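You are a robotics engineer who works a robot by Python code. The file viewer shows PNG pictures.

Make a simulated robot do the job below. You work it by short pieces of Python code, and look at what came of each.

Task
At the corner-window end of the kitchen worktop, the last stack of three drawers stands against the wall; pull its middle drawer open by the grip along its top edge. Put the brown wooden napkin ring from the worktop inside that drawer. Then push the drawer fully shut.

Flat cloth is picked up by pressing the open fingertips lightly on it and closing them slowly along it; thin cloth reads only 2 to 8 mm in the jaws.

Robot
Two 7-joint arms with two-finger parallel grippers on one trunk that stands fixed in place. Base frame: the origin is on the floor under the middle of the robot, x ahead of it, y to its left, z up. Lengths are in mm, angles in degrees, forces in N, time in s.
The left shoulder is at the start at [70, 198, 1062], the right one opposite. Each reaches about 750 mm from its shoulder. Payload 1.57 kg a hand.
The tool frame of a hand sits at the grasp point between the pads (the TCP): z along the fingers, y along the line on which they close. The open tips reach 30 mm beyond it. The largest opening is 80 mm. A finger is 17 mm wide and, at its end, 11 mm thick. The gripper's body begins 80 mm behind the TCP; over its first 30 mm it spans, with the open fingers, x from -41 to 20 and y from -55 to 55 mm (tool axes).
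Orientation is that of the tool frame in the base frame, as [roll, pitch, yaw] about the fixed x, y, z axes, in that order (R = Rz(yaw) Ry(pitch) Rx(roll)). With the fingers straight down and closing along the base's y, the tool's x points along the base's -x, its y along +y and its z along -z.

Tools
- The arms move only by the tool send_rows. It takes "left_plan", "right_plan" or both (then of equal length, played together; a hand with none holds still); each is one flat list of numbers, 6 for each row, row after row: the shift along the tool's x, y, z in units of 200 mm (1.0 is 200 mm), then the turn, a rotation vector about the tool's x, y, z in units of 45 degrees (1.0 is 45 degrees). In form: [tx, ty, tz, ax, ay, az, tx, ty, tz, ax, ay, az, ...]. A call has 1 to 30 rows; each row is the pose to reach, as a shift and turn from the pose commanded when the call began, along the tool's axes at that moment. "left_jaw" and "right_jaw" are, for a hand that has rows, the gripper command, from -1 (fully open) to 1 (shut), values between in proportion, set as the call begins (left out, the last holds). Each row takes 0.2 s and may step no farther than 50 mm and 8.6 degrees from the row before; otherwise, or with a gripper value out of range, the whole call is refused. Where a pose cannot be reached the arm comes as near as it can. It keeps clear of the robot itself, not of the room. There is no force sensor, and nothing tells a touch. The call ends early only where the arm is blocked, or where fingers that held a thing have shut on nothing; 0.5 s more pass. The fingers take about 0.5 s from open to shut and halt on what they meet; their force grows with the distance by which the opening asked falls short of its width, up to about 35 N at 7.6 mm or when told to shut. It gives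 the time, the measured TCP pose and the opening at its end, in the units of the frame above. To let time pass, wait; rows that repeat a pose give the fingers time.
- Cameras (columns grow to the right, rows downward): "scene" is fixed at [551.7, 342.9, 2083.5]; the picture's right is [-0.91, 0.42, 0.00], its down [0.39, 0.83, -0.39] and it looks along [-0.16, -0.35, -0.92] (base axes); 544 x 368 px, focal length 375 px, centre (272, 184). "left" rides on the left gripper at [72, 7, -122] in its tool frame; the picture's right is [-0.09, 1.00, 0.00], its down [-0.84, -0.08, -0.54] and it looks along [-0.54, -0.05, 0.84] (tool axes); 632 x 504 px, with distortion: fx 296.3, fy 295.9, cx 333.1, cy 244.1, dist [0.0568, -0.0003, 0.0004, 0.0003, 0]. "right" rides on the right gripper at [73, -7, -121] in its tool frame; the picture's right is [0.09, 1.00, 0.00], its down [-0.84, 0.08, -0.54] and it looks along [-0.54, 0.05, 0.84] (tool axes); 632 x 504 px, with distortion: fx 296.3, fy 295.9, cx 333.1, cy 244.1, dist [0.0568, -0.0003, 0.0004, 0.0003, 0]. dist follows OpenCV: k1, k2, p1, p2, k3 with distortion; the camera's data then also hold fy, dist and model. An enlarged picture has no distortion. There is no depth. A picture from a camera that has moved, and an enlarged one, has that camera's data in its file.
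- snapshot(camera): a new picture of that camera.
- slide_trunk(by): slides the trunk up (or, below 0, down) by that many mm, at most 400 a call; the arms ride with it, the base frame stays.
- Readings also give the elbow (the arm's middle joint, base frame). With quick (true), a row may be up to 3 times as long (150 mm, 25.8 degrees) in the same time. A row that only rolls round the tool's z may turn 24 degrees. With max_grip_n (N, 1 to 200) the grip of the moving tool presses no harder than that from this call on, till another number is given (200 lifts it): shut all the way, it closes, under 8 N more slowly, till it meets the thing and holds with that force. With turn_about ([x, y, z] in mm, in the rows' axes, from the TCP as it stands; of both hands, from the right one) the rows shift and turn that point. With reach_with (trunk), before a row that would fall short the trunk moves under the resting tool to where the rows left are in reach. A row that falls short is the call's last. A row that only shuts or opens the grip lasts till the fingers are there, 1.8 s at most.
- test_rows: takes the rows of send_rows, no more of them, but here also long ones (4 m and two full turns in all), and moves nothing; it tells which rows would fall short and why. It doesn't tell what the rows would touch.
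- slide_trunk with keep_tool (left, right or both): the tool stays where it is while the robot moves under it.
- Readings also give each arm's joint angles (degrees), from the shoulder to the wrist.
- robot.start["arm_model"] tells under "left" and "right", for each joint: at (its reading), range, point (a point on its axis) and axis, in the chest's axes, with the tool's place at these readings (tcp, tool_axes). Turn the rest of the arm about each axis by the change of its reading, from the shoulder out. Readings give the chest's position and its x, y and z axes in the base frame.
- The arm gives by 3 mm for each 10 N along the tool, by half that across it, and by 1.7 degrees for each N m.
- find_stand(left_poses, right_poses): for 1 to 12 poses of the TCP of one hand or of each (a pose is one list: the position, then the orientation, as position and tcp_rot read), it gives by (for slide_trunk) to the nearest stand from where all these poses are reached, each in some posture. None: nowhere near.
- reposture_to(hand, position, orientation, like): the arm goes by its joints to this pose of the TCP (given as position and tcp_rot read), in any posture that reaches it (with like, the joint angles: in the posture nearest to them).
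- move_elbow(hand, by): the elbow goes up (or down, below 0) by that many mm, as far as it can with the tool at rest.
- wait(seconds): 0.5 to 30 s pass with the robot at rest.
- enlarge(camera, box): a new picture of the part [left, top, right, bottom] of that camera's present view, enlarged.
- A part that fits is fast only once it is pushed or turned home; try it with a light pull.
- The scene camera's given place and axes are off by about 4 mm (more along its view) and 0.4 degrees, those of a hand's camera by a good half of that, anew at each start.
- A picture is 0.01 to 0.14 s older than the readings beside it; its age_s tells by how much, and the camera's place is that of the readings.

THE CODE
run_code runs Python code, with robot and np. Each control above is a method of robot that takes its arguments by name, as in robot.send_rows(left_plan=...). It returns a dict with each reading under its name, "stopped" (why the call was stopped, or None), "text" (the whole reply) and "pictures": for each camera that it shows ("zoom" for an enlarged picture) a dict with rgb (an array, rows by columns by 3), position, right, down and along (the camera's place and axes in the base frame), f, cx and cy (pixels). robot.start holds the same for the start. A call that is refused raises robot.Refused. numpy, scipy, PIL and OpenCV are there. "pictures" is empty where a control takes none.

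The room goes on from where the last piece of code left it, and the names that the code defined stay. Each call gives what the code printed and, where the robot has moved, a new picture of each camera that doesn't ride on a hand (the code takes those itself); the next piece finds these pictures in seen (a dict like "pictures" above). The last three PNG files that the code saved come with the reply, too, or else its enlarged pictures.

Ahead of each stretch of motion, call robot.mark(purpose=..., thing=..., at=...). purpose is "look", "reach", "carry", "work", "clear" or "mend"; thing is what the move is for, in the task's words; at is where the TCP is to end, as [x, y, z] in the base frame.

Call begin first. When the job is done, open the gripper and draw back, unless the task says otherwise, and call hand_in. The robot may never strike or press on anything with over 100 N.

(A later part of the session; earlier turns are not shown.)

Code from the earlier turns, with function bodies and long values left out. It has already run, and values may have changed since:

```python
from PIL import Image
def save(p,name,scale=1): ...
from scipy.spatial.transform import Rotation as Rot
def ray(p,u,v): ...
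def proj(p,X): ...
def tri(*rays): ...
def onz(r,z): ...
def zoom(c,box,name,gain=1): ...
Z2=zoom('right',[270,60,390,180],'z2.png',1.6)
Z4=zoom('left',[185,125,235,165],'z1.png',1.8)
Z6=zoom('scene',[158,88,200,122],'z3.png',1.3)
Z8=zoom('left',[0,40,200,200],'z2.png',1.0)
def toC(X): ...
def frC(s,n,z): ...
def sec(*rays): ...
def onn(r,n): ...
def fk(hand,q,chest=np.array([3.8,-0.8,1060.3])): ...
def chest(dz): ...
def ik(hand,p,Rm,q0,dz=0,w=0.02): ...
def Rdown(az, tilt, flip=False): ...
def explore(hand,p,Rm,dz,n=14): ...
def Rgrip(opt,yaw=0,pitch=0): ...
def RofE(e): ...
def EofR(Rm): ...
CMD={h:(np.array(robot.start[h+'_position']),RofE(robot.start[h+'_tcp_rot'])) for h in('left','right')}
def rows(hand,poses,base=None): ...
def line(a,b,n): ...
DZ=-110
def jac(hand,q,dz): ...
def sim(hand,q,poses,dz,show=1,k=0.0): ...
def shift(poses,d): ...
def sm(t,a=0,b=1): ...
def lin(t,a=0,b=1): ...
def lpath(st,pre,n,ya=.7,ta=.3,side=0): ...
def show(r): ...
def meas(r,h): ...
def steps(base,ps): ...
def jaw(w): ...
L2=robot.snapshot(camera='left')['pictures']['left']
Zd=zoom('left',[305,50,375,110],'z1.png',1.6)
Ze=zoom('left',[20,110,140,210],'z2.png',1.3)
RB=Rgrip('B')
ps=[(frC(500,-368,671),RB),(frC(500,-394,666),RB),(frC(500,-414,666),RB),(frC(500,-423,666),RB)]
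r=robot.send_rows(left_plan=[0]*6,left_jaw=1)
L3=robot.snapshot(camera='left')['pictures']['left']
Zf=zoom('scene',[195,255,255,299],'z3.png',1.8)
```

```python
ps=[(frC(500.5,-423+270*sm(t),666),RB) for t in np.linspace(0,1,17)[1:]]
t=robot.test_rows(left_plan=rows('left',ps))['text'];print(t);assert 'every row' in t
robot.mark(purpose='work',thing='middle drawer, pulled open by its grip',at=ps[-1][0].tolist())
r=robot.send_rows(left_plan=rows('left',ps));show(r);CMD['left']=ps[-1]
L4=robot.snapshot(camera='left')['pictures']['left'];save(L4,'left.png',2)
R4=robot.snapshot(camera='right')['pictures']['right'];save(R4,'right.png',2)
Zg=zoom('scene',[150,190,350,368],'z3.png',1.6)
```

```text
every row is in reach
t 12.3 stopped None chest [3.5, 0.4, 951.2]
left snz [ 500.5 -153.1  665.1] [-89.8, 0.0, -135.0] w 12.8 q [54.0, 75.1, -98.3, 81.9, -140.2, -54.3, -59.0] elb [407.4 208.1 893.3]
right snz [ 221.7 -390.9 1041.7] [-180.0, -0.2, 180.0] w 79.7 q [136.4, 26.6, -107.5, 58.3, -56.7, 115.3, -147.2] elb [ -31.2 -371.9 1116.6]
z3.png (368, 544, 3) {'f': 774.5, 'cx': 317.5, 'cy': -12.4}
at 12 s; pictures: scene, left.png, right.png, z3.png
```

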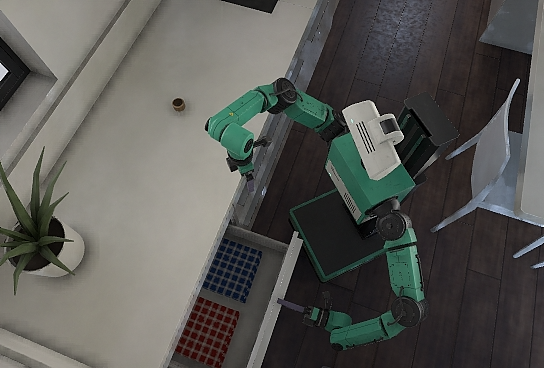

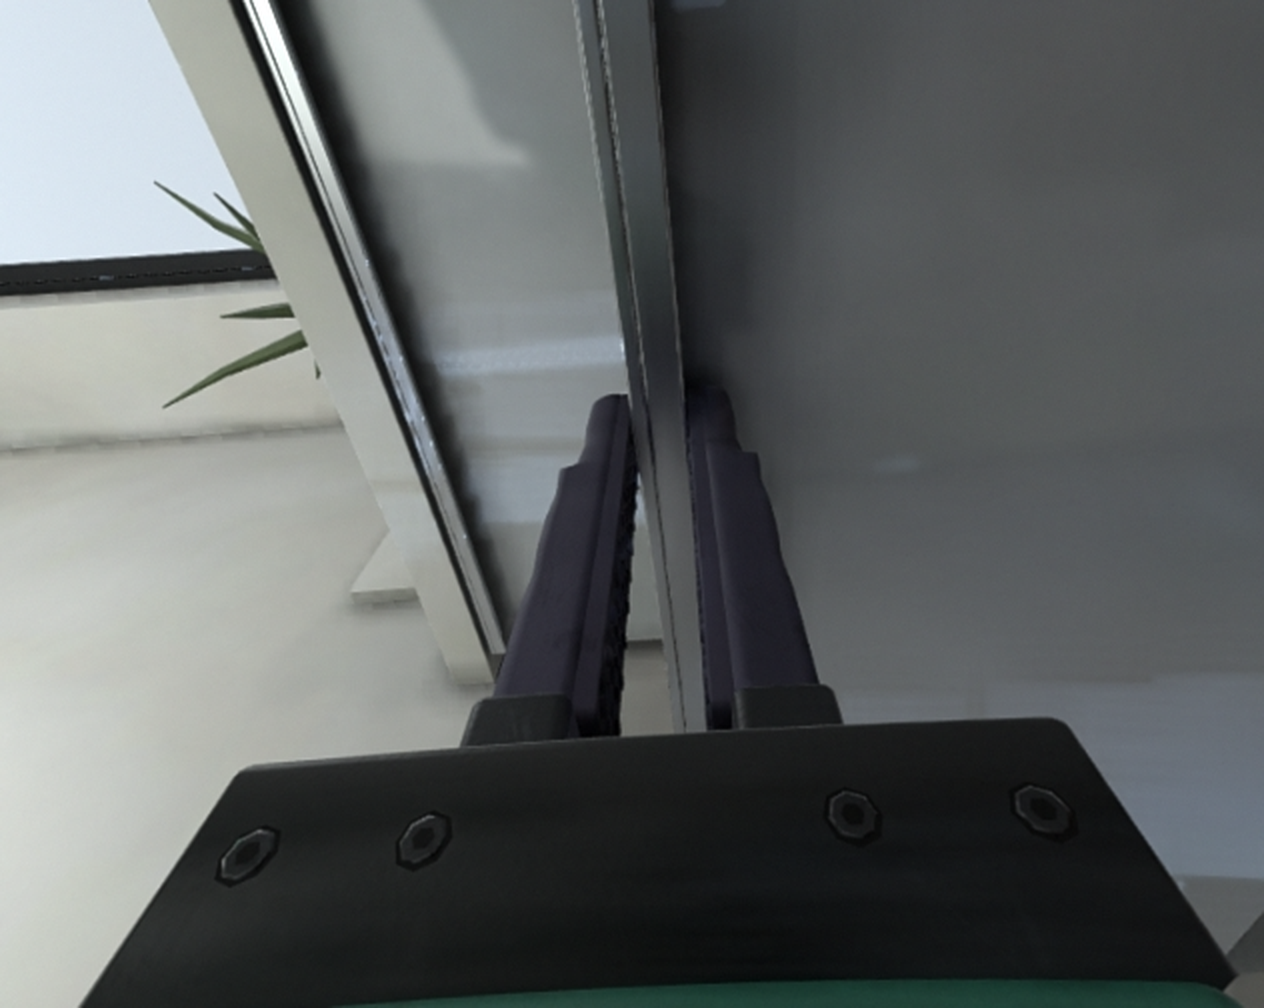

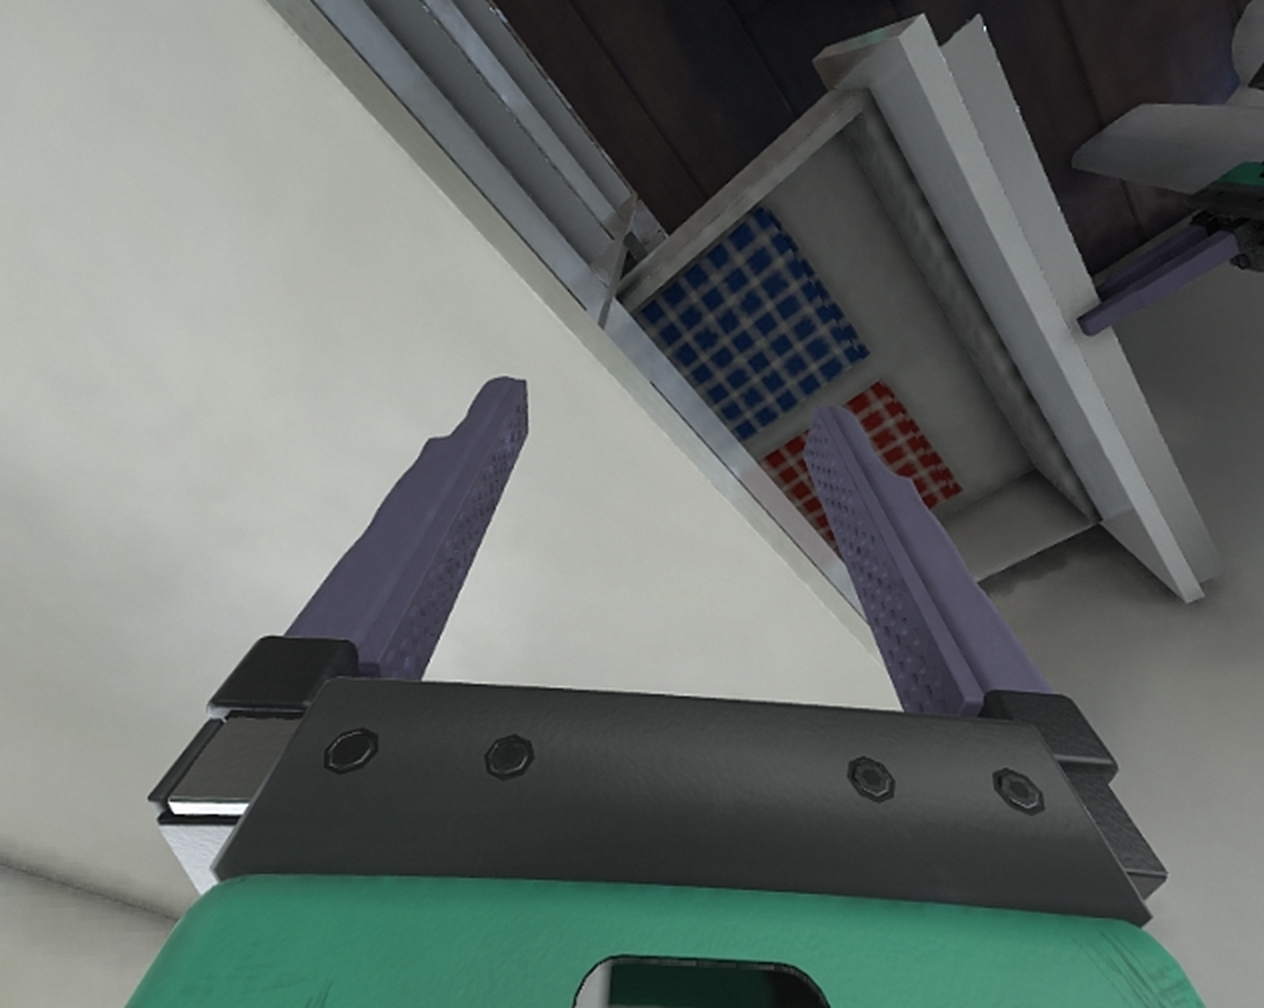

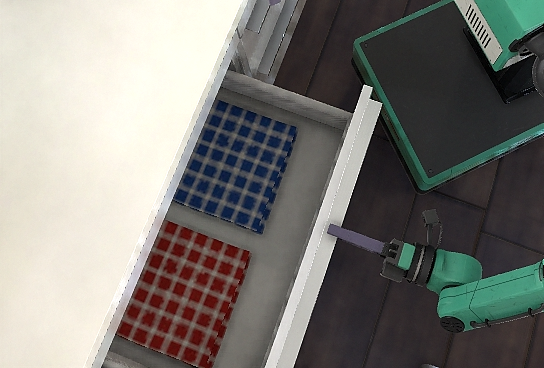

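```python
Zh=zoom('right',[300,0,560,210],'z1.png',2.0)
Zi=zoom('scene',[195,215,315,325],'z2.png',1.8)
for n in('z1.png','z2.png'):
    im=Image.open(n);im.resize((im.width*2,im.height*2),Image.LANCZOS).save(n)
```

```text
z1.png (504, 632, 3) {'f': 736.6, 'cx': 83.8, 'cy': 586.7}
z2.png (368, 544, 3) {'f': 1253.3, 'cx': 328.9, 'cy': -103.7}
at 12 s; pictures: z1.png, z2.png
```

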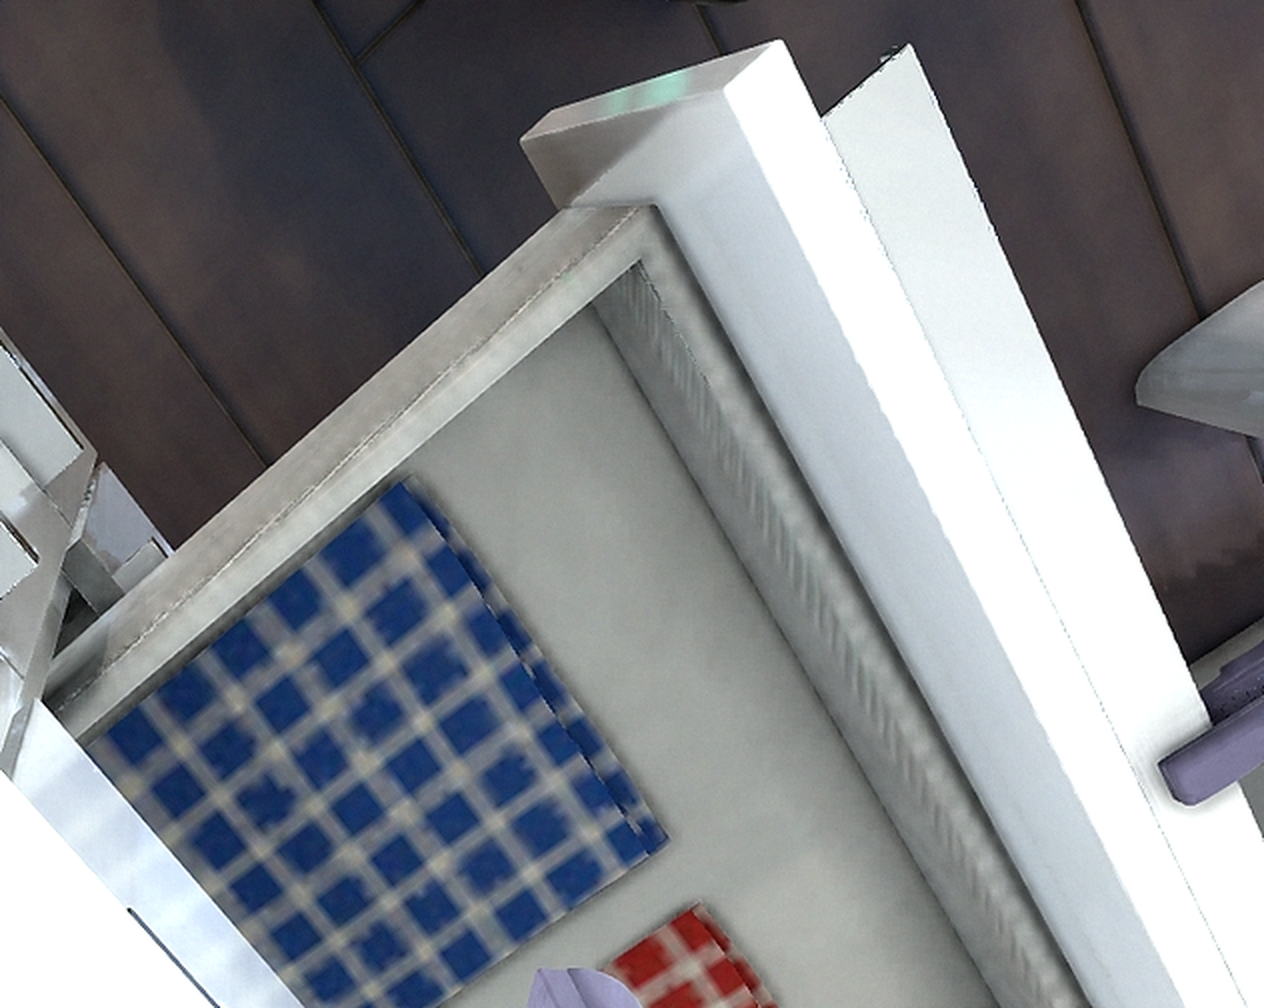

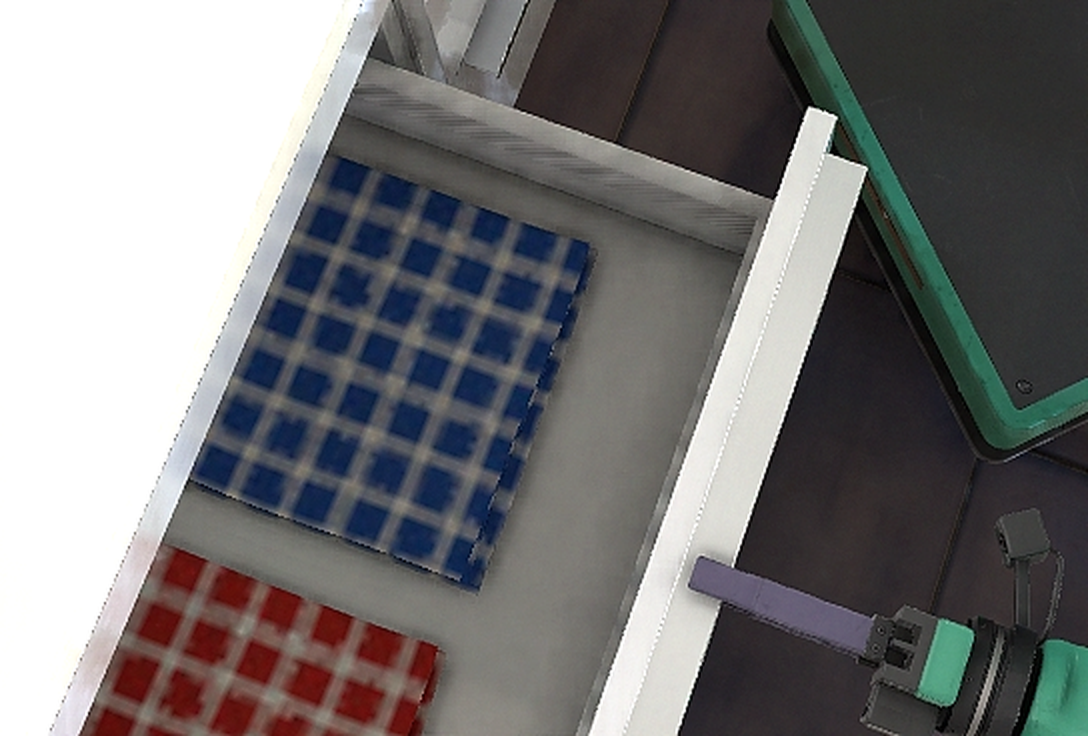

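```python
def r2(p,u,v): return ray(p,(u-.5)/2,(v-.5)/2)
# correct the scene camera on the left finger tip (known place)
tipk=frC(500.5,-183,665.1+6.4+9)
o,d=r2(Zi,695,572);dk=(tipk-o)/np.linalg.norm(tipk-o);CS=Rot.from_rotvec(np.cross(d,dk)).as_matrix();print(np.degrees(np.linalg.norm(np.cross(d,dk))))
print('tip seen by right',toC(onz(r2(Zh,1175,783),680)))
def rs(p,u,v): o,d=r2(p,u,v);return o,CS@d
for n,a,b in[('front top inner',(725,90),(809,107)),('front top outer',(781,40),(836,117)),('grip corner',(910,44),(867,168)),('blue corner',(669,838),(478,591)),('blue2',(405,480),(592,244)),('red',(699,903),(440,648)),('box inner top',(639,260),(756,216)),('tip',(1175,783),(695,572))]:
    X,e=tri(r2(Zh,*a),rs(Zi,*b));X2,e2=tri(r2(Zh,*a),r2(Zi,*b));print(n,toC(X),e,toC(X2),e2)
for n in(-220,-224):print('floor/front wall',toC(onn(r2(Zh,800,665),n)),toC(onn(r2(Zh,639,260),n)))
print('front bottom',toC(onn(r2(Zh,521,141),-210)),'box bottom',toC(onn(r2(Zh,566,208),-210)),'box top',toC(onn(r2(Zh,655,205),-210)),toC(onn(r2(Zh,725,90),-210)))
```

```text
0.3561235475850851
tip seen by right [ 499.8 -185.7  680. ]
front top inner [ 235.8 -209.3  677.2] [1.5, 1.5] [ 234.2 -204.3  671.9] [5.7, 5.7]
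front top outer [ 235.8 -192.7  676.3] [1.4, 1.4] [ 234.2 -187.5  670.6] [5.5, 5.5]
grip corner [ 258.3 -166.6  675.8] [1.5, 1.5] [ 256.9 -161.2  670.5] [5.6, 5.6]
blue corner [ 534.5 -314.4  429.3] [0.0, 0.0] [ 532.7 -309.5  430. ] [5.1, 5.1]
blue2 [ 305.7 -323.2  442.6] [0.0, 0.0] [ 304.2 -318.3  441.8] [5.2, 5.2]
red [ 574.2 -321.9  434. ] [1.9, 1.9] [ 572.3 -317.   434.8] [3.3, 3.3]
box inner top [ 277.8 -222.6  555.9] [0.8, 0.8] [ 276.3 -217.6  551.4] [5.5, 5.5]
tip [ 500.7 -184.1  678.1] [1.1, 1.1] [ 499.8 -179.7  676.9] [5.5, 5.5]
floor/front wall [ 504.2 -220.   415.7] [ 281.2 -220.   539.4]
floor/front wall [ 493.4 -224.   439.6] [ 277.6 -224.   559.3]
front bottom [ 236.4 -210.   406.5] box bottom [ 267.3 -210.   418.4] box top [ 268.2 -210.   551.8] [ 236.9 -210.   675.3]
at 12 s; pictures: none, as the robot has not moved
```

```python
rl=r
CMD['right']=meas(r,'right');qr=np.array(r['right_joint angles'])
def Rgen(az,tilt,yaw):
    # down-pointing tool with yaw, then leaned toward azimuth az
    ax=np.array([np.sin(np.radians(az)),-np.cos(np.radians(az)),0])
    return Rot.from_rotvec(ax*np.radians(tilt)).as_matrix()@Rdown(yaw,0)
TILT=25;AZP=-30
Rp=Rdown(AZP,TILT,True);print(np.abs(Rgen(AZP,TILT,AZP-180)-Rp).max())
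g=(np.array([522,-532,942.]),Rp);a=(g[0]-65*Rp[:,2],Rp)
def topick(n): return [(CMD['right'][0]+(a[0]-CMD['right'][0])*sm(t),Rgen(AZP,TILT*t,(AZP-180)*t)) for t in np.linspace(0,1,n+1)[1:]]
print(steps(CMD['right'],topick(26)))
for azd in(45,60):
    Rq=Rdown(azd,TILT,True)
    ov=(frC(370,-295,980),Rq);dn=(frC(400,-275,462),Rq)
    ps=topick(10)+[g,a]+line(a,ov,8)+line(ov,dn,8)
    q=sim('right',qr,ps,DZ,2)
    p,Rm,pts=fk('right',q,chest(DZ));print([toC(x).round(0) for x in pts])
    print(robot.test_rows(right_plan=rows('right',ps))['text'])
```

```text
3.885780586188048e-16
(np.float64(23.33263547564395), np.float64(8.157556875398173))
2 [ 141.   32. -114.   64.  -59.  112. -110.] err 0.0 tcp [ 197. -425. 1037.] elb [ -63. -376. 1119.] wr [ 193. -407. 1247.]
4 [ 146.   44. -122.   66.  -66.  108.  -81.] err 0.0 tcp [ 139. -506. 1027.] elb [-114. -387. 1107.] wr [ 130. -471. 1234.]
6 [ 149.   52. -129.   59.  -75.  103.  -57.] err 0.0 tcp [  70. -603. 1015.] elb [-147. -394. 1088.] wr [  56. -551. 1218.]
8 [ 146.   54. -132.   44.  -78.   96.  -31.] err 0.0 tcp [  11. -685. 1005.] elb [-150. -401. 1075.] wr [  -7. -615. 1202.]
10 [ 145.   56. -133.   41.  -79.   90.    5.] err 0.0 tcp [ -13. -719. 1001.] elb [-156. -404. 1068.] wr [ -36. -633. 1191.]
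12 [ 145.   56. -133.   41.  -79.   90.    5.] err 0.0 tcp [ -13. -719. 1001.] elb [-156. -404. 1068.] wr [ -36. -633. 1191.]
14 [ 153.   62. -130.   72.  -77.   91.   14.] err 0.0 tcp [  83. -613.  996.] elb [-183. -395. 1064.] wr [  33. -539. 1186.]
16 [ 149.   55. -125.   85.  -68.   85.   17.] err 0.0 tcp [ 179. -507.  990.] elb [-155. -395. 1083.] wr [ 108. -453. 1181.]
18 [ 142.   39. -117.   86.  -59.   77.   15.] err 0.0 tcp [ 274. -401.  985.] elb [ -89. -388. 1108.] wr [ 190. -373. 1175.]
20 [ 133.   17. -110.   72.  -52.   73.    5.] err 0.0 tcp [ 370. -295.  980.] elb [   6. -357. 1113.] wr [ 281. -295. 1170.]
22 [ 125.   18. -117.   86.  -61.   56.   13.] err 0.0 tcp [ 377. -290.  850.] elb [  18. -378. 1080.] wr [ 289. -290. 1041.]
24 [ 113.   12. -126.   85.  -71.   40.   20.] err 0.0 tcp [ 385. -285.  721.] elb [  54. -379. 1034.] wr [ 296. -285.  911.]
26 [  96.    3. -134.   72.  -78.   28.   23.] err 0.0 tcp [ 392. -280.  592.] elb [  94. -362.  959.] wr [ 304. -280.  782.]
28 [  68.   -6. -133.   40.  -75.   23.    4.] err 0.0 tcp [ 400. -275.  462.] elb [  99. -315.  841.] wr [ 311. -275.  652.]
[array([ -45., -145.,  951.]), array([ -90., -191.,  951.]), array([ -36., -235.,  923.]), array([  99., -315.,  841.]), array([ 173., -338.,  785.]), array([ 311., -275.,  652.]), array([ 335., -275.,  602.])]
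right hand would fall short: row 9, 16 (row 9: joint 3, 4 at its end (1 is at the shoulder); short by 25.0 mm and 255.0 degrees; another posture of the arm reaches the last pose; with reach_with the robot looks for a place from which the rows are in reach)
2 [ 141.   32. -114.   64.  -59.  112. -110.] err 0.0 tcp [ 197. -425. 1037.] elb [ -63. -376. 1119.] wr [ 193. -407. 1247.]
4 [ 146.   44. -122.   66.  -66.  108.  -81.] err 0.0 tcp [ 139. -506. 1027.] elb [-114. -387. 1107.] wr [ 130. -471. 1234.]
6 [ 149.   52. -129.   59.  -75.  103.  -57.] err 0.0 tcp [  70. -603. 1015.] elb [-147. -394. 1088.] wr [  56. -551. 1218.]
8 [ 146.   54. -132.   44.  -78.   96.  -31.] err 0.0 tcp [  11. -685. 1005.] elb [-150. -401. 1075.] wr [  -7. -615. 1202.]
10 [ 145.   56. -133.   41.  -79.   90.    5.] err 0.0 tcp [ -13. -719. 1001.] elb [-156. -404. 1068.] wr [ -36. -633. 1191.]
12 [ 145.   56. -133.   41.  -79.   90.    5.] err 0.0 tcp [ -13. -719. 1001.] elb [-156. -404. 1068.] wr [ -36. -633. 1191.]
14 [ 152.   62. -130.   72.  -76.   90.   10.] err 0.0 tcp [  83. -613.  996.] elb [-184. -396. 1062.] wr [  29. -543. 1186.]
16 [ 148.   56. -124.   84.  -66.   85.    8.] err 0.0 tcp [ 179. -507.  990.] elb [-158. -397. 1077.] wr [ 102. -463. 1181.]
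18 [ 140.   41. -117.   84.  -55.   77.    1.] err 0.0 tcp [ 274. -401.  985.] elb [ -91. -394. 1100.] wr [ 186. -389. 1175.]
20 [ 130.   18. -109.   69.  -47.   75.  -13.] err 0.0 tcp [ 370. -295.  980.] elb [   8. -365. 1103.] wr [ 284. -318. 1170.]
22 [ 121.   21. -116.   83.  -56.   57.   -8.] err 0.0 tcp [ 377. -290.  850.] elb [  15. -388. 1066.] wr [ 292. -313. 1041.]
24 [ 109.   16. -123.   83.  -64.   41.   -5.] err 0.0 tcp [ 385. -285.  721.] elb [  45. -393. 1015.] wr [ 299. -308.  911.]
26 [  91.    8. -129.   69.  -69.   29.   -7.] err 0.0 tcp [ 392. -280.  592.] elb [  78. -377.  939.] wr [ 307. -303.  782.]
28 [  63.   -2. -125.   36.  -63.   26.  -30.] err 0.0 tcp [ 400. -275.  462.] elb [  85. -319.  824.] wr [ 314. -298.  652.]
[array([ -45., -145.,  951.]), array([ -90., -191.,  951.]), array([ -41., -236.,  917.]), array([  85., -319.,  824.]), array([ 156., -349.,  768.]), array([ 314., -298.,  652.]), array([ 337., -292.,  602.])]
right hand would fall short: row 9, 15, 16, 17, 18, 19, 20, 21, 22, 23, 24, 25, 26, 27, 28 (row 9: joint 3, 4 at its end (1 is at the shoulder); short by 25.0 mm and 255.0 degrees; another posture of the arm reaches the last pose; with reach_with the robot looks for a place from which the rows are in reach)
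at 12 s; pictures: scene
```

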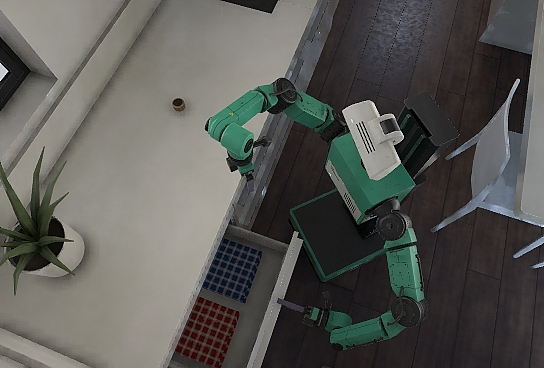

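```python
def rows(hand,poses,base=None):
    p0,R0=base or CMD[hand];out=[];prev=np.zeros(3)
    for p,Rm in poses:
        v=Rot.from_matrix(R0.T@Rm).as_rotvec();m=np.linalg.norm(v)
        if m>1e-6:
            v2=v*(m-2*np.pi)/m
            if np.linalg.norm(v2-prev)<np.linalg.norm(v-prev):v=v2
        prev=v
        out+=list(R0.T@(p-p0)/200)+list(np.degrees(v)/45)
    return [float(x) for x in out]
ps=topick(26)
t=robot.test_rows(right_plan=rows('right',ps+[g,a]))['text'];print(t);assert 'every row' in t
robot.mark(purpose='reach',thing='brown wooden napkin ring',at=g[0].tolist())
r=robot.send_rows(right_plan=rows('right',ps),right_jaw=jaw(72));show(r);CMD['right']=ps[-1]
R5=robot.snapshot(camera='right')['pictures']['right'];save(R5,'right.png',2)
print(proj(R5,[522,-532,925]))
```

```text
every row is in reach
t 18.8 stopped None chest [2.1, 0.4, 951.7]
left snz [ 500.5 -153.   665.1] [-89.8, 0.0, -135.0] w 12.8 q [54.0, 75.0, -98.3, 81.7, -140.3, -54.5, -58.8] elb [407.1 205.3 895.3]
right snz [ -15.4 -719.3 1000.9] [-180.0, -25.0, -29.9] w 72.0 q [142.1, 58.6, -123.4, 40.7, -86.1, 92.1, 5.3] elb [-162.2 -405.9 1061.3]
[[331.  186.5]]
at 19 s; pictures: scene, right.png
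```

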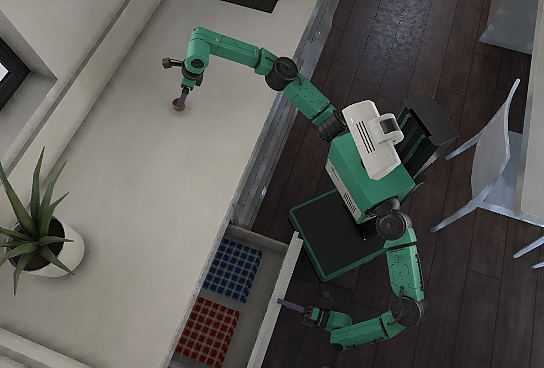

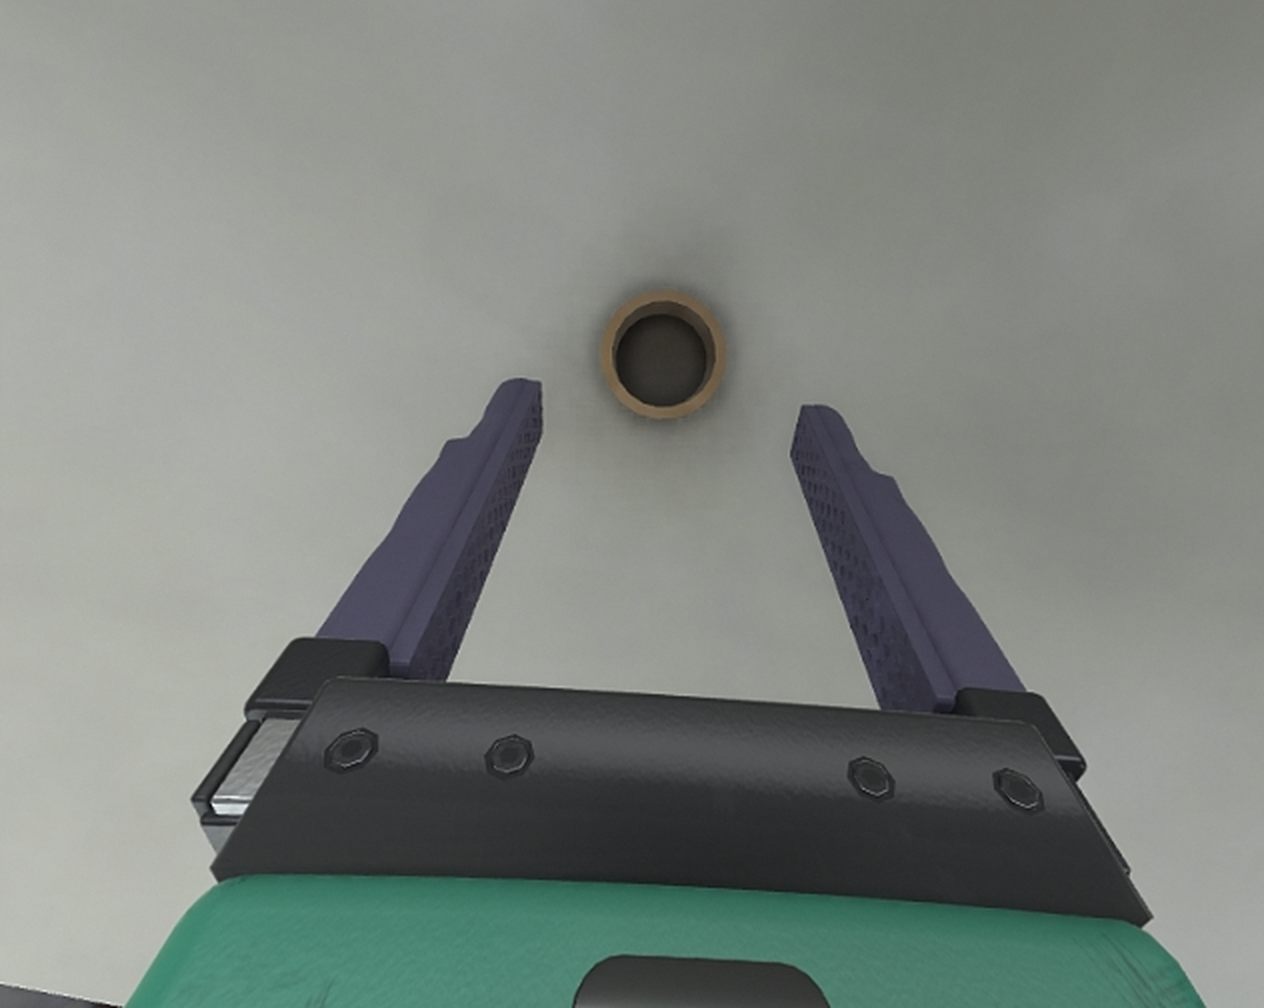

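```python
Zj=zoom('right',[281,137,381,217],'z1.png',1.4)
Zk=zoom('scene',[158,78,208,118],'z2.png',1.4)
Zl=zoom('scene',[150,10,350,150],'z3.png',1.4)
X,e=tri(r2(R5,663.5,354.5),ray(Z6,260,160));print(X,e)
o,d=ray(Z6,260,160);X2,e=tri(r2(R5,663.5,354.5),(o,CS@d));print(X2,e)
for z in(930,935,940,945):print(z,onz(r2(R5,663.5,354.5),z),np.linalg.norm(onz(r2(R5,601,354.5),z)-onz(r2(R5,726,354.5),z)))
p,Rm=meas(r,'right');print(proj(Zk,[p+Rm@[0,s_*38,30] for s_ in(-1,1)]))
```

```text
z1.png (504, 632, 3) {'f': 1875.7, 'cx': 329.3, 'cy': 675.1}
z2.png (368, 544, 3) {'f': 3446.5, 'cx': 1090.8, 'cy': 975.2}
z3.png (368, 544, 3) {'f': 984.7, 'cx': 329.8, 'cy': 457.4}
[ 524.6 -534.2  933.6] [2.8, 2.8]
[ 527.8 -534.3  939.4] [0.9, 0.9]
930 [ 527.5 -534.9  930. ] 43.72903122457505
935 [ 527.2 -534.5  935. ] 42.69865819854827
940 [ 526.9 -534.2  940. ] 41.66828517252155
945 [ 526.6 -533.8  945. ] 40.63791214649483
[[223.7 250.2]
 [258.8  87.7]]
at 19 s; pictures: z1.png, z2.png, z3.png
```

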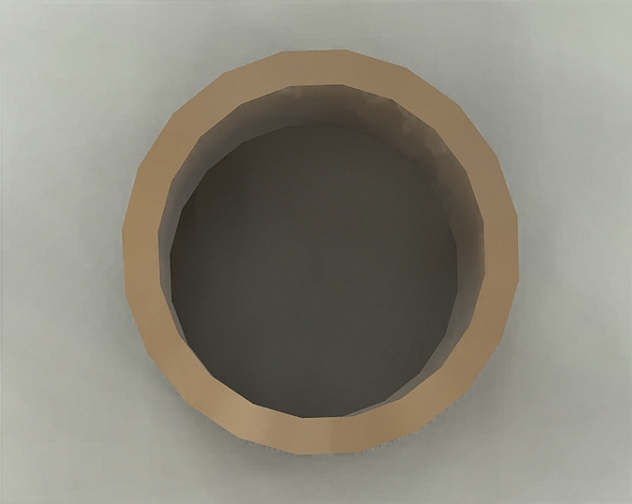

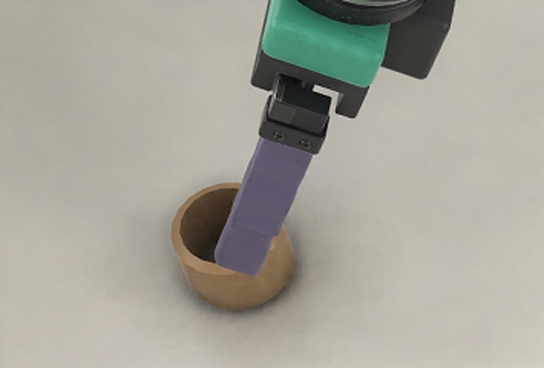

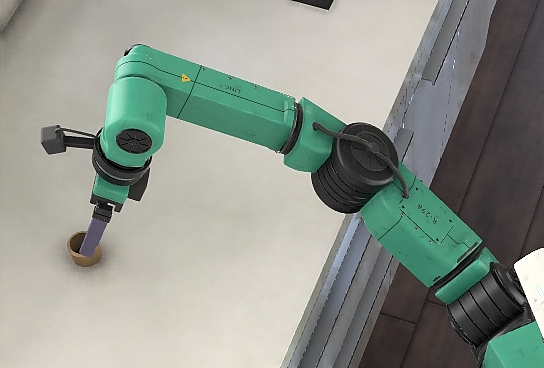

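```python
rc=np.array([527.3,-534.5,927.]);g=(rc-20*Rp[:,2],Rp)
ps=[(g[0]-d*Rp[:,2],Rp) for d in(48,26,9,0)]
robot.mark(purpose='reach',thing='brown wooden napkin ring',at=g[0].tolist())
r=robot.send_rows(right_plan=rows('right',ps));show(r);CMD['right']=ps[-1]
assert r['stopped'] is None
r=robot.send_rows(right_plan=[0]*6,right_jaw=1,max_grip_n=20);show(r);rg=r
R6=robot.snapshot(camera='right')['pictures']['right'];save(R6,'right.png',2)
Zk=zoom('scene',[158,78,208,118],'z2.png',1.4)
```

```text
t 20.0 stopped None chest [2.3, 0.3, 951.7]
left snz [ 500.5 -153.   665.1] [-90.0, 0.0, -135.1] w 12.8 q [54.0, 75.0, -98.3, 81.8, -140.3, -54.5, -58.9] elb [405.9 208.2 895.6]
right snz [  -7.3 -742.6  945.3] [-180.0, -25.0, -29.9] w 72.0 q [134.2, 61.0, -122.8, 41.5, -84.4, 84.5, 5.7] elb [-156.2 -417.1 1041.2]
t 22.1 stopped None chest [2.2, 0.4, 951.7]
left snz [ 500.5 -153.   665.1] [-90.0, 0.0, -135.1] w 12.8 q [54.0, 75.0, -98.3, 81.8, -140.3, -54.4, -58.9] elb [405.2 210.7 897.6]
right snz [  -6.9 -742.6  945.7] [179.7, -25.0, -29.9] w 41.4 q [134.1, 60.7, -122.8, 41.2, -84.5, 84.6, 5.5] elb [-155.8 -416.2 1041.8]
z2.png (368, 544, 3) {'f': 3446.5, 'cx': 1090.8, 'cy': 975.2}
at 22 s; pictures: scene, right.png, z2.png
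```

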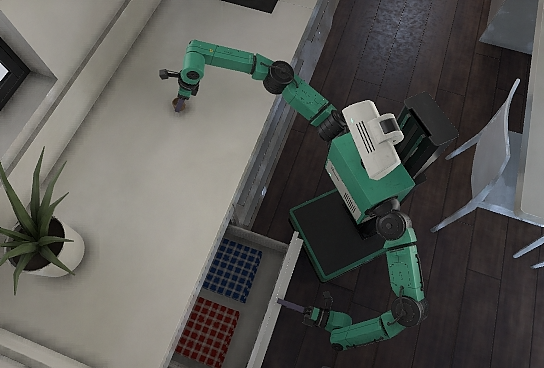

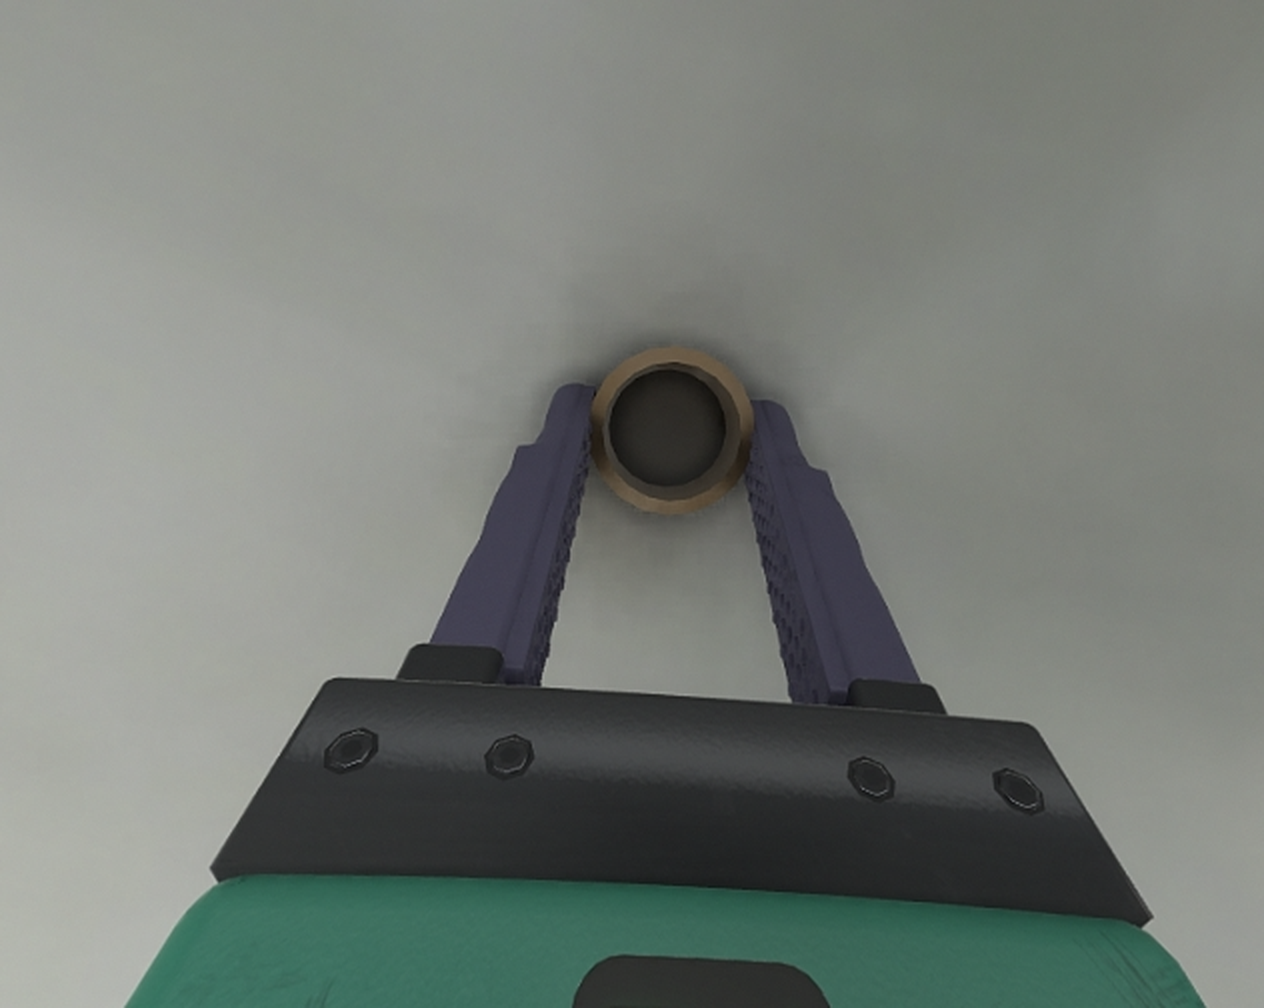

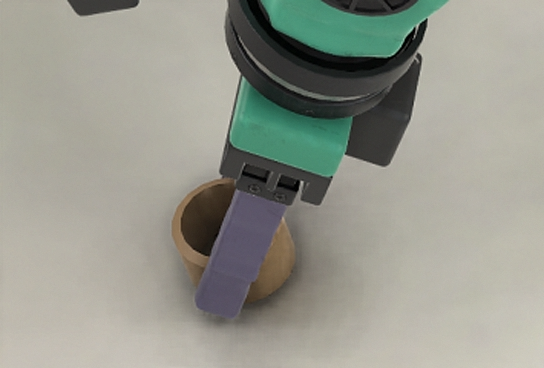

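```python
from scipy.interpolate import PchipInterpolator
def curve(W,n,ease=.5):
    W=np.array(W,float);d=np.r_[0,np.cumsum(np.linalg.norm(np.diff(W[:,:3],axis=0),axis=1))]
    f=PchipInterpolator(d,W);v=np.ones(n);v[0]=.4;v[1]=.75;v[-1]=.35;v[-2]=.7
    return f(np.cumsum(v)/v.sum()*d[-1])
def rposes(W,n): return [(frC(*w[:3]),Rdown(w[3],TILT,True)) for w in curve(W,n)]
def clear(q,dz=DZ):
    p,Rm,pts=fk('right',q,chest(dz))
    q2=np.array(q,float);q2[4]+=180;w2=fk('right',q2,chest(dz))[2][5];foot=(pts[5]+w2)/2
    best=1e9
    for A,B,rad in[(pts[2],pts[3],55),(pts[3],pts[4],55),(pts[4],foot,42)]:
        for t in np.linspace(0,1,10):
            c=toC(A+(B-A)*t);best=min(best,np.hypot(max(c[1]+430,0),max(c[2]-910,0))-rad)
    return round(best)
g0=toC(g[0])
W=[[*g0,AZP],[g0[0]+12,g0[1]+22,990,AZP+2],[230,-540,1000,5],[405,-330,965,33],[475,-285,820,42],[468,-280,660,45],[450,-279,580,45]]
ps=rposes(W,27);print(steps(CMD['right'],ps))
ps2=rposes([W[-1],[425,-278,515,45],[412,-277,468,45]],5)
q=np.array(rg['right_joint angles'])
for i,x in enumerate(ps+ps2):
    q=sim('right',q,[x],DZ,0)
    if i%2:print(i,toC(x[0]).round(0),q.round(0),toC(fk('right',q,chest(DZ))[2][3]).round(0),clear(q))
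print(robot.test_rows(right_plan=rows('right',ps+ps2[2::2]))['text'])
```

```text
(np.float64(47.5277195176119), np.float64(5.4990099543543725))
1 [   5. -723.  989.] [ 138.   57. -122.   40.  -85.   90.    5.] [-148. -412. 1057.] 86
3 [  48. -679.  995.] [ 141.   59. -121.   54.  -84.   92.   11.] [-160. -408. 1058.] 88
5 [ 117. -628.  998.] [ 140.   56. -118.   62.  -79.   91.   14.] [-145. -408. 1066.] 93
7 [ 192. -574. 1000.] [ 136.   48. -115.   65.  -74.   88.   15.] [-113. -407. 1077.] 101
9 [ 253. -516.  999.] [ 134.   40. -112.   67.  -70.   86.   15.] [ -80. -402. 1087.] 108
11 [ 309. -446.  994.] [ 131.   32. -109.   68.  -67.   83.   17.] [ -43. -392. 1094.] 116
13 [ 361. -377.  982.] [ 129.   21. -106.   66.  -64.   80.   17.] [   1. -375. 1096.] 124
15 [ 405. -330.  965.] [ 125.   11. -105.   59.  -63.   77.   14.] [  42. -354. 1089.] 130
17 [ 450. -301.  908.] [ 118.    2. -106.   53.  -64.   71.   10.] [  81. -339. 1060.] 120
19 [ 475. -285.  823.] [ 108.   -2. -110.   51.  -67.   62.    8.] [ 104. -334. 1020.] 86
21 [ 473. -282.  744.] [ 101.   -2. -113.   53.  -70.   53.    8.] [ 109. -341.  986.] 45
23 [ 468. -280.  661.] [  91.   -4. -118.   51.  -74.   45.    7.] [ 114. -337.  944.] 21
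25 [ 454. -279.  594.] [  84.   -4. -121.   48.  -76.   38.    7.] [ 113. -333.  909.] 23
27 [ 444. -279.  566.] [  81.   -4. -123.   48.  -78.   35.    8.] [ 110. -332.  896.] 24
29 [ 422. -278.  506.] [  72.   -5. -126.   43.  -80.   29.    6.] [ 103. -324.  861.] 29
31 [ 412. -277.  468.] [  65.   -6. -126.   35.  -79.   26.    1.] [  98. -309.  832.] 39
every row is in reach
at 22 s; pictures: scene
```

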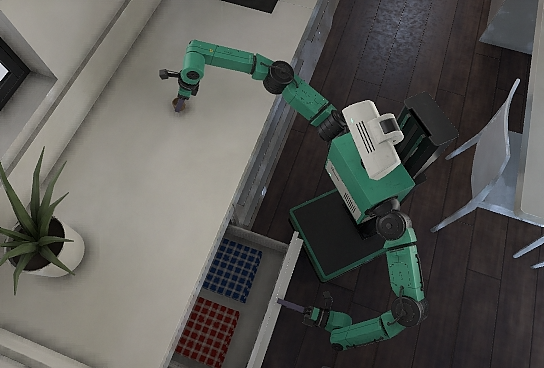

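```python
W=[[*g0,AZP],[g0[0]+12,g0[1]+22,990,AZP+2],[230,-540,1000,5],[410,-330,965,32],[492,-285,820,40],[485,-281,660,43],[456,-280,560,45]]
ps=rposes(W,28);print(steps(CMD['right'],ps))
Rq=Rdown(45,TILT,True)
t=robot.test_rows(right_plan=rows('right',ps+[(frC(412,-277,466),Rq)]))['text'];print(t);assert 'every row' in t
robot.mark(purpose='carry',thing='brown wooden napkin ring',at=frC(412,-277,468).tolist())
r=robot.send_rows(right_plan=rows('right',ps));show(r);CMD['right']=ps[-1];print(clear(r['right_joint angles']))
R7=robot.snapshot(camera='right')['pictures']['right']
Image.fromarray(np.clip(R7['rgb']*1.6,0,255).astype(np.uint8)).resize((1264,1008),Image.LANCZOS).save('right.png')
Zm=zoom('scene',[180,130,360,320],'z2.png',1.5)
```

```text
(np.float64(46.90480620948522), np.float64(5.456019381409629))
every row is in reach
t 28.8 stopped None chest [2.5, 1.8, 950.1]
left snz [ 500.7 -152.8  665.1] [-89.8, 0.1, -135.0] w 12.8 q [54.2, 75.4, -98.3, 82.4, -140.4, -54.1, -58.8] elb [404.2 211.7 895.4]
right snz [ 456.2 -282.3  561.1] [-179.8, -25.1, 44.7] w 41.1 q [77.9, -6.3, -121.7, 41.2, -76.1, 36.0, 3.3] elb [ 115.  -321.6  880.9]
28
z2.png (368, 544, 3) {'f': 725.6, 'cx': 275.9, 'cy': 104.6}
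at 29 s; pictures: scene, right.png, z2.png
```

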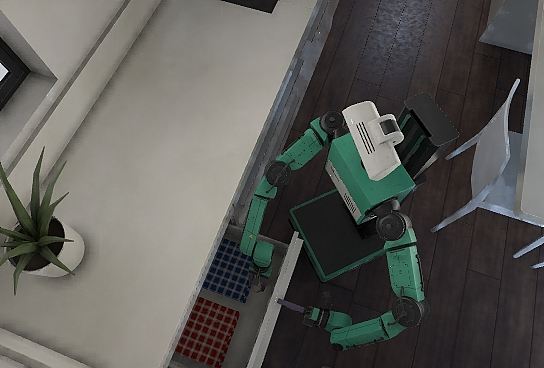

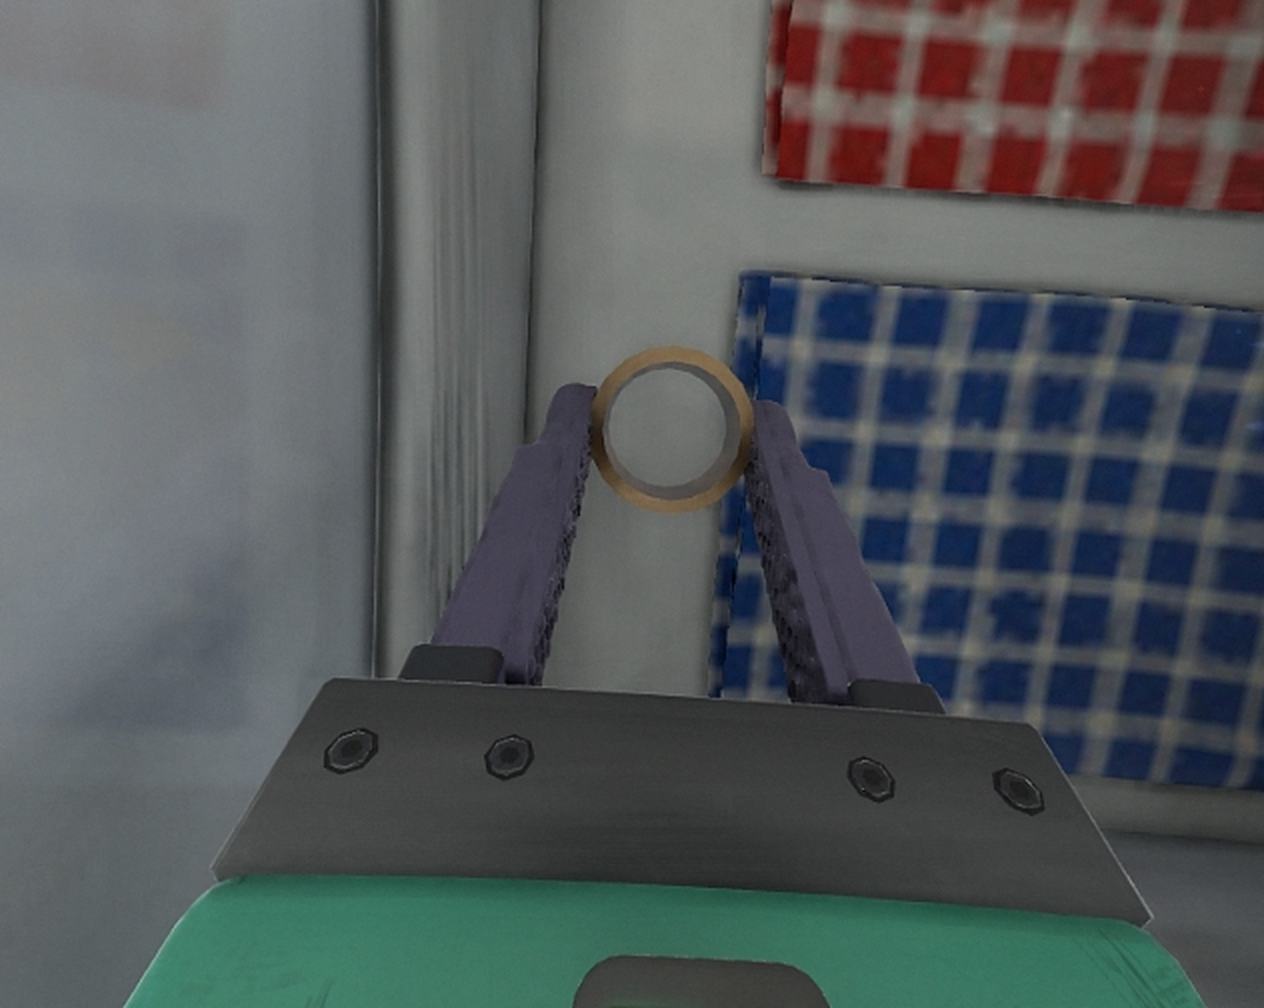

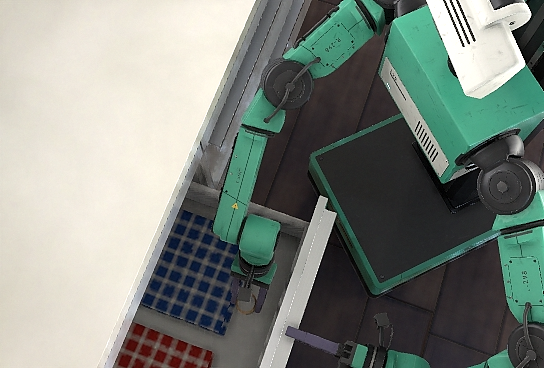

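```python
Zn=zoom('right',[345,70,445,155],'z1.png',2.0)
for n,a_,b_,c_ in[('blue',(741,272),(669,838),(478,591)),('red',(763,175),(699,903),(440,648)),('blue upper',(770,278),(648,853),(462,581))]:
    X,e=tri(r2(R7,*a_),r2(Zh,*b_));X2,e2=tri(r2(R7,*a_),r2(Zh,*b_),rs(Zi,*c_));print(n,toC(X),e,toC(X2),e2)
print('floor/wall',sec(r2(R7,531,270),r2(Zh,800,665)))
for z in(424,428,432,436):
    print(z,'wall',toC(onz(r2(R7,531,270),z)),toC(onz(r2(Zh,800,665),z)),'side',toC(onz(r2(R7,1200,836),z)),toC(onz(rs(Zi,400,133),z)),'cloth',toC(onz(r2(R7,718,560),z)),
      'len',np.linalg.norm(onz(r2(R7,1220,308),z)-onz(r2(R7,1170,783),z)).round(1),np.linalg.norm(onz(rs(Zi,340,158),z)-onz(rs(Zi,220,488),z)).round(1))
print('wall top',toC(onz(r2(R7,432,300),553)),toC(onz(r2(R7,378,300),553)))
# ring in the hand
for z in(932,935,938):print(z,np.linalg.norm(onz(r2(R6,590,425),z)-onz(r2(R6,753,435),z)),onz(r2(R6,671,430),z))
```

```text
z1.png (504, 632, 3) {'f': 1797.6, 'cx': -54.6, 'cy': 1038.6}
blue [ 532.6 -314.1  432.4] [0.5, 0.5] [ 534.1 -314.4  428.9] [1.0, 0.6, 0.5]
red [ 571.7 -319.4  435.4] [1.2, 1.2] [ 574.  -321.1  431.3] [2.4, 1.5, 3.0]
blue upper [ 530.4 -326.4  436.8] [0.7, 0.7] [ 532.1 -326.5  432.8] [1.3, 0.9, 0.8]
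floor/wall (array([-221.1,  422.5]), array([0., 0.]))
424 wall [ 526.5 -221.4  424. ] [ 500.4 -221.4  424. ] side [ 277.5 -571.8  424. ] [ 275.3 -474.7  424. ] cloth [ 400.4 -317.1  424. ] len 231.1 227.1
428 wall [ 525.7 -222.2  428. ] [ 498.6 -222.1  428. ] side [ 280.2 -567.5  428. ] [ 276.1 -474.   428. ] cloth [ 401.4 -316.5  428. ] len 227.8 226.6
432 wall [ 524.9 -223.   432. ] [ 496.8 -222.7  432. ] side [ 283.  -563.3  432. ] [ 277.  -473.2  432. ] cloth [ 402.4 -315.9  432. ] len 224.5 226.0
436 wall [ 524.1 -223.8  436. ] [ 495.  -223.4  436. ] side [ 285.8 -559.   436. ] [ 277.9 -472.4  436. ] cloth [ 403.4 -315.3  436. ] len 221.2 225.5
wall top [ 491.7 -223.8  553. ] [ 490.4 -211.5  553. ]
932 42.53291085362927 [ 526.7 -537.7  932. ]
935 41.70862963553565 [ 526.8 -537.6  935. ]
938 40.88434841744209 [ 527.  -537.5  938. ]
at 29 s; pictures: z1.png
```

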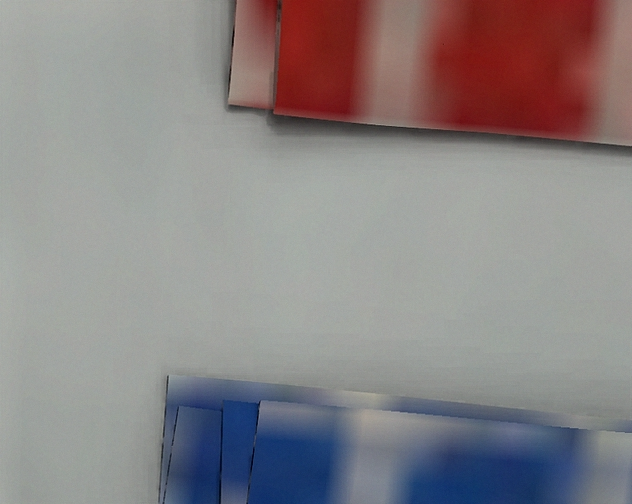

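```python
ps=[(frC(*w),Rq) for w in[(450,-279.5,545),(435,-278,517),(421,-277,491),(415,-277,475),(414,-277,467)]]
robot.mark(purpose='carry',thing='brown wooden napkin ring',at=ps[-1][0].tolist())
r=robot.send_rows(right_plan=rows('right',ps));show(r);CMD['right']=ps[-1]
R8=robot.snapshot(camera='right')['pictures']['right']
Image.fromarray(np.clip(R8['rgb']*1.6,0,255).astype(np.uint8)).resize((1264,1008),Image.LANCZOS).save('right.png')
c=proj(R8,frC(552,-317,430))[0];print(c)
Zo=zoom('right',[int(c[0]-60),max(0,int(c[1]-60)),int(c[0]+90),max(0,int(c[1]-60))+120],'z1.png',2.0)
Zm=zoom('scene',[215,220,315,310],'z2.png',1.5)
```

```text
t 30.2 stopped None chest [2.5, 1.8, 950.1]
left snz [ 500.7 -152.8  665.1] [-89.8, 0.1, -135.0] w 12.8 q [54.3, 75.4, -98.3, 82.4, -140.4, -54.1, -58.8] elb [404.2 211.7 895.4]
right snz [ 413.9 -280.   467.3] [-179.8, -25.1, 44.6] w 41.1 q [64.7, -5.9, -124.4, 34.5, -78.8, 26.5, -0.3] elb [  98.6 -310.5  831.8]
[421.5 -23.5]
z1.png (504, 632, 3) {'f': 1282.4, 'cx': -116.4, 'cy': 1024.3}
z2.png (368, 544, 3) {'f': 1531.8, 'cx': 300.6, 'cy': -147.2}
at 30 s; pictures: scene, right.png, z1.png, z2.png
```

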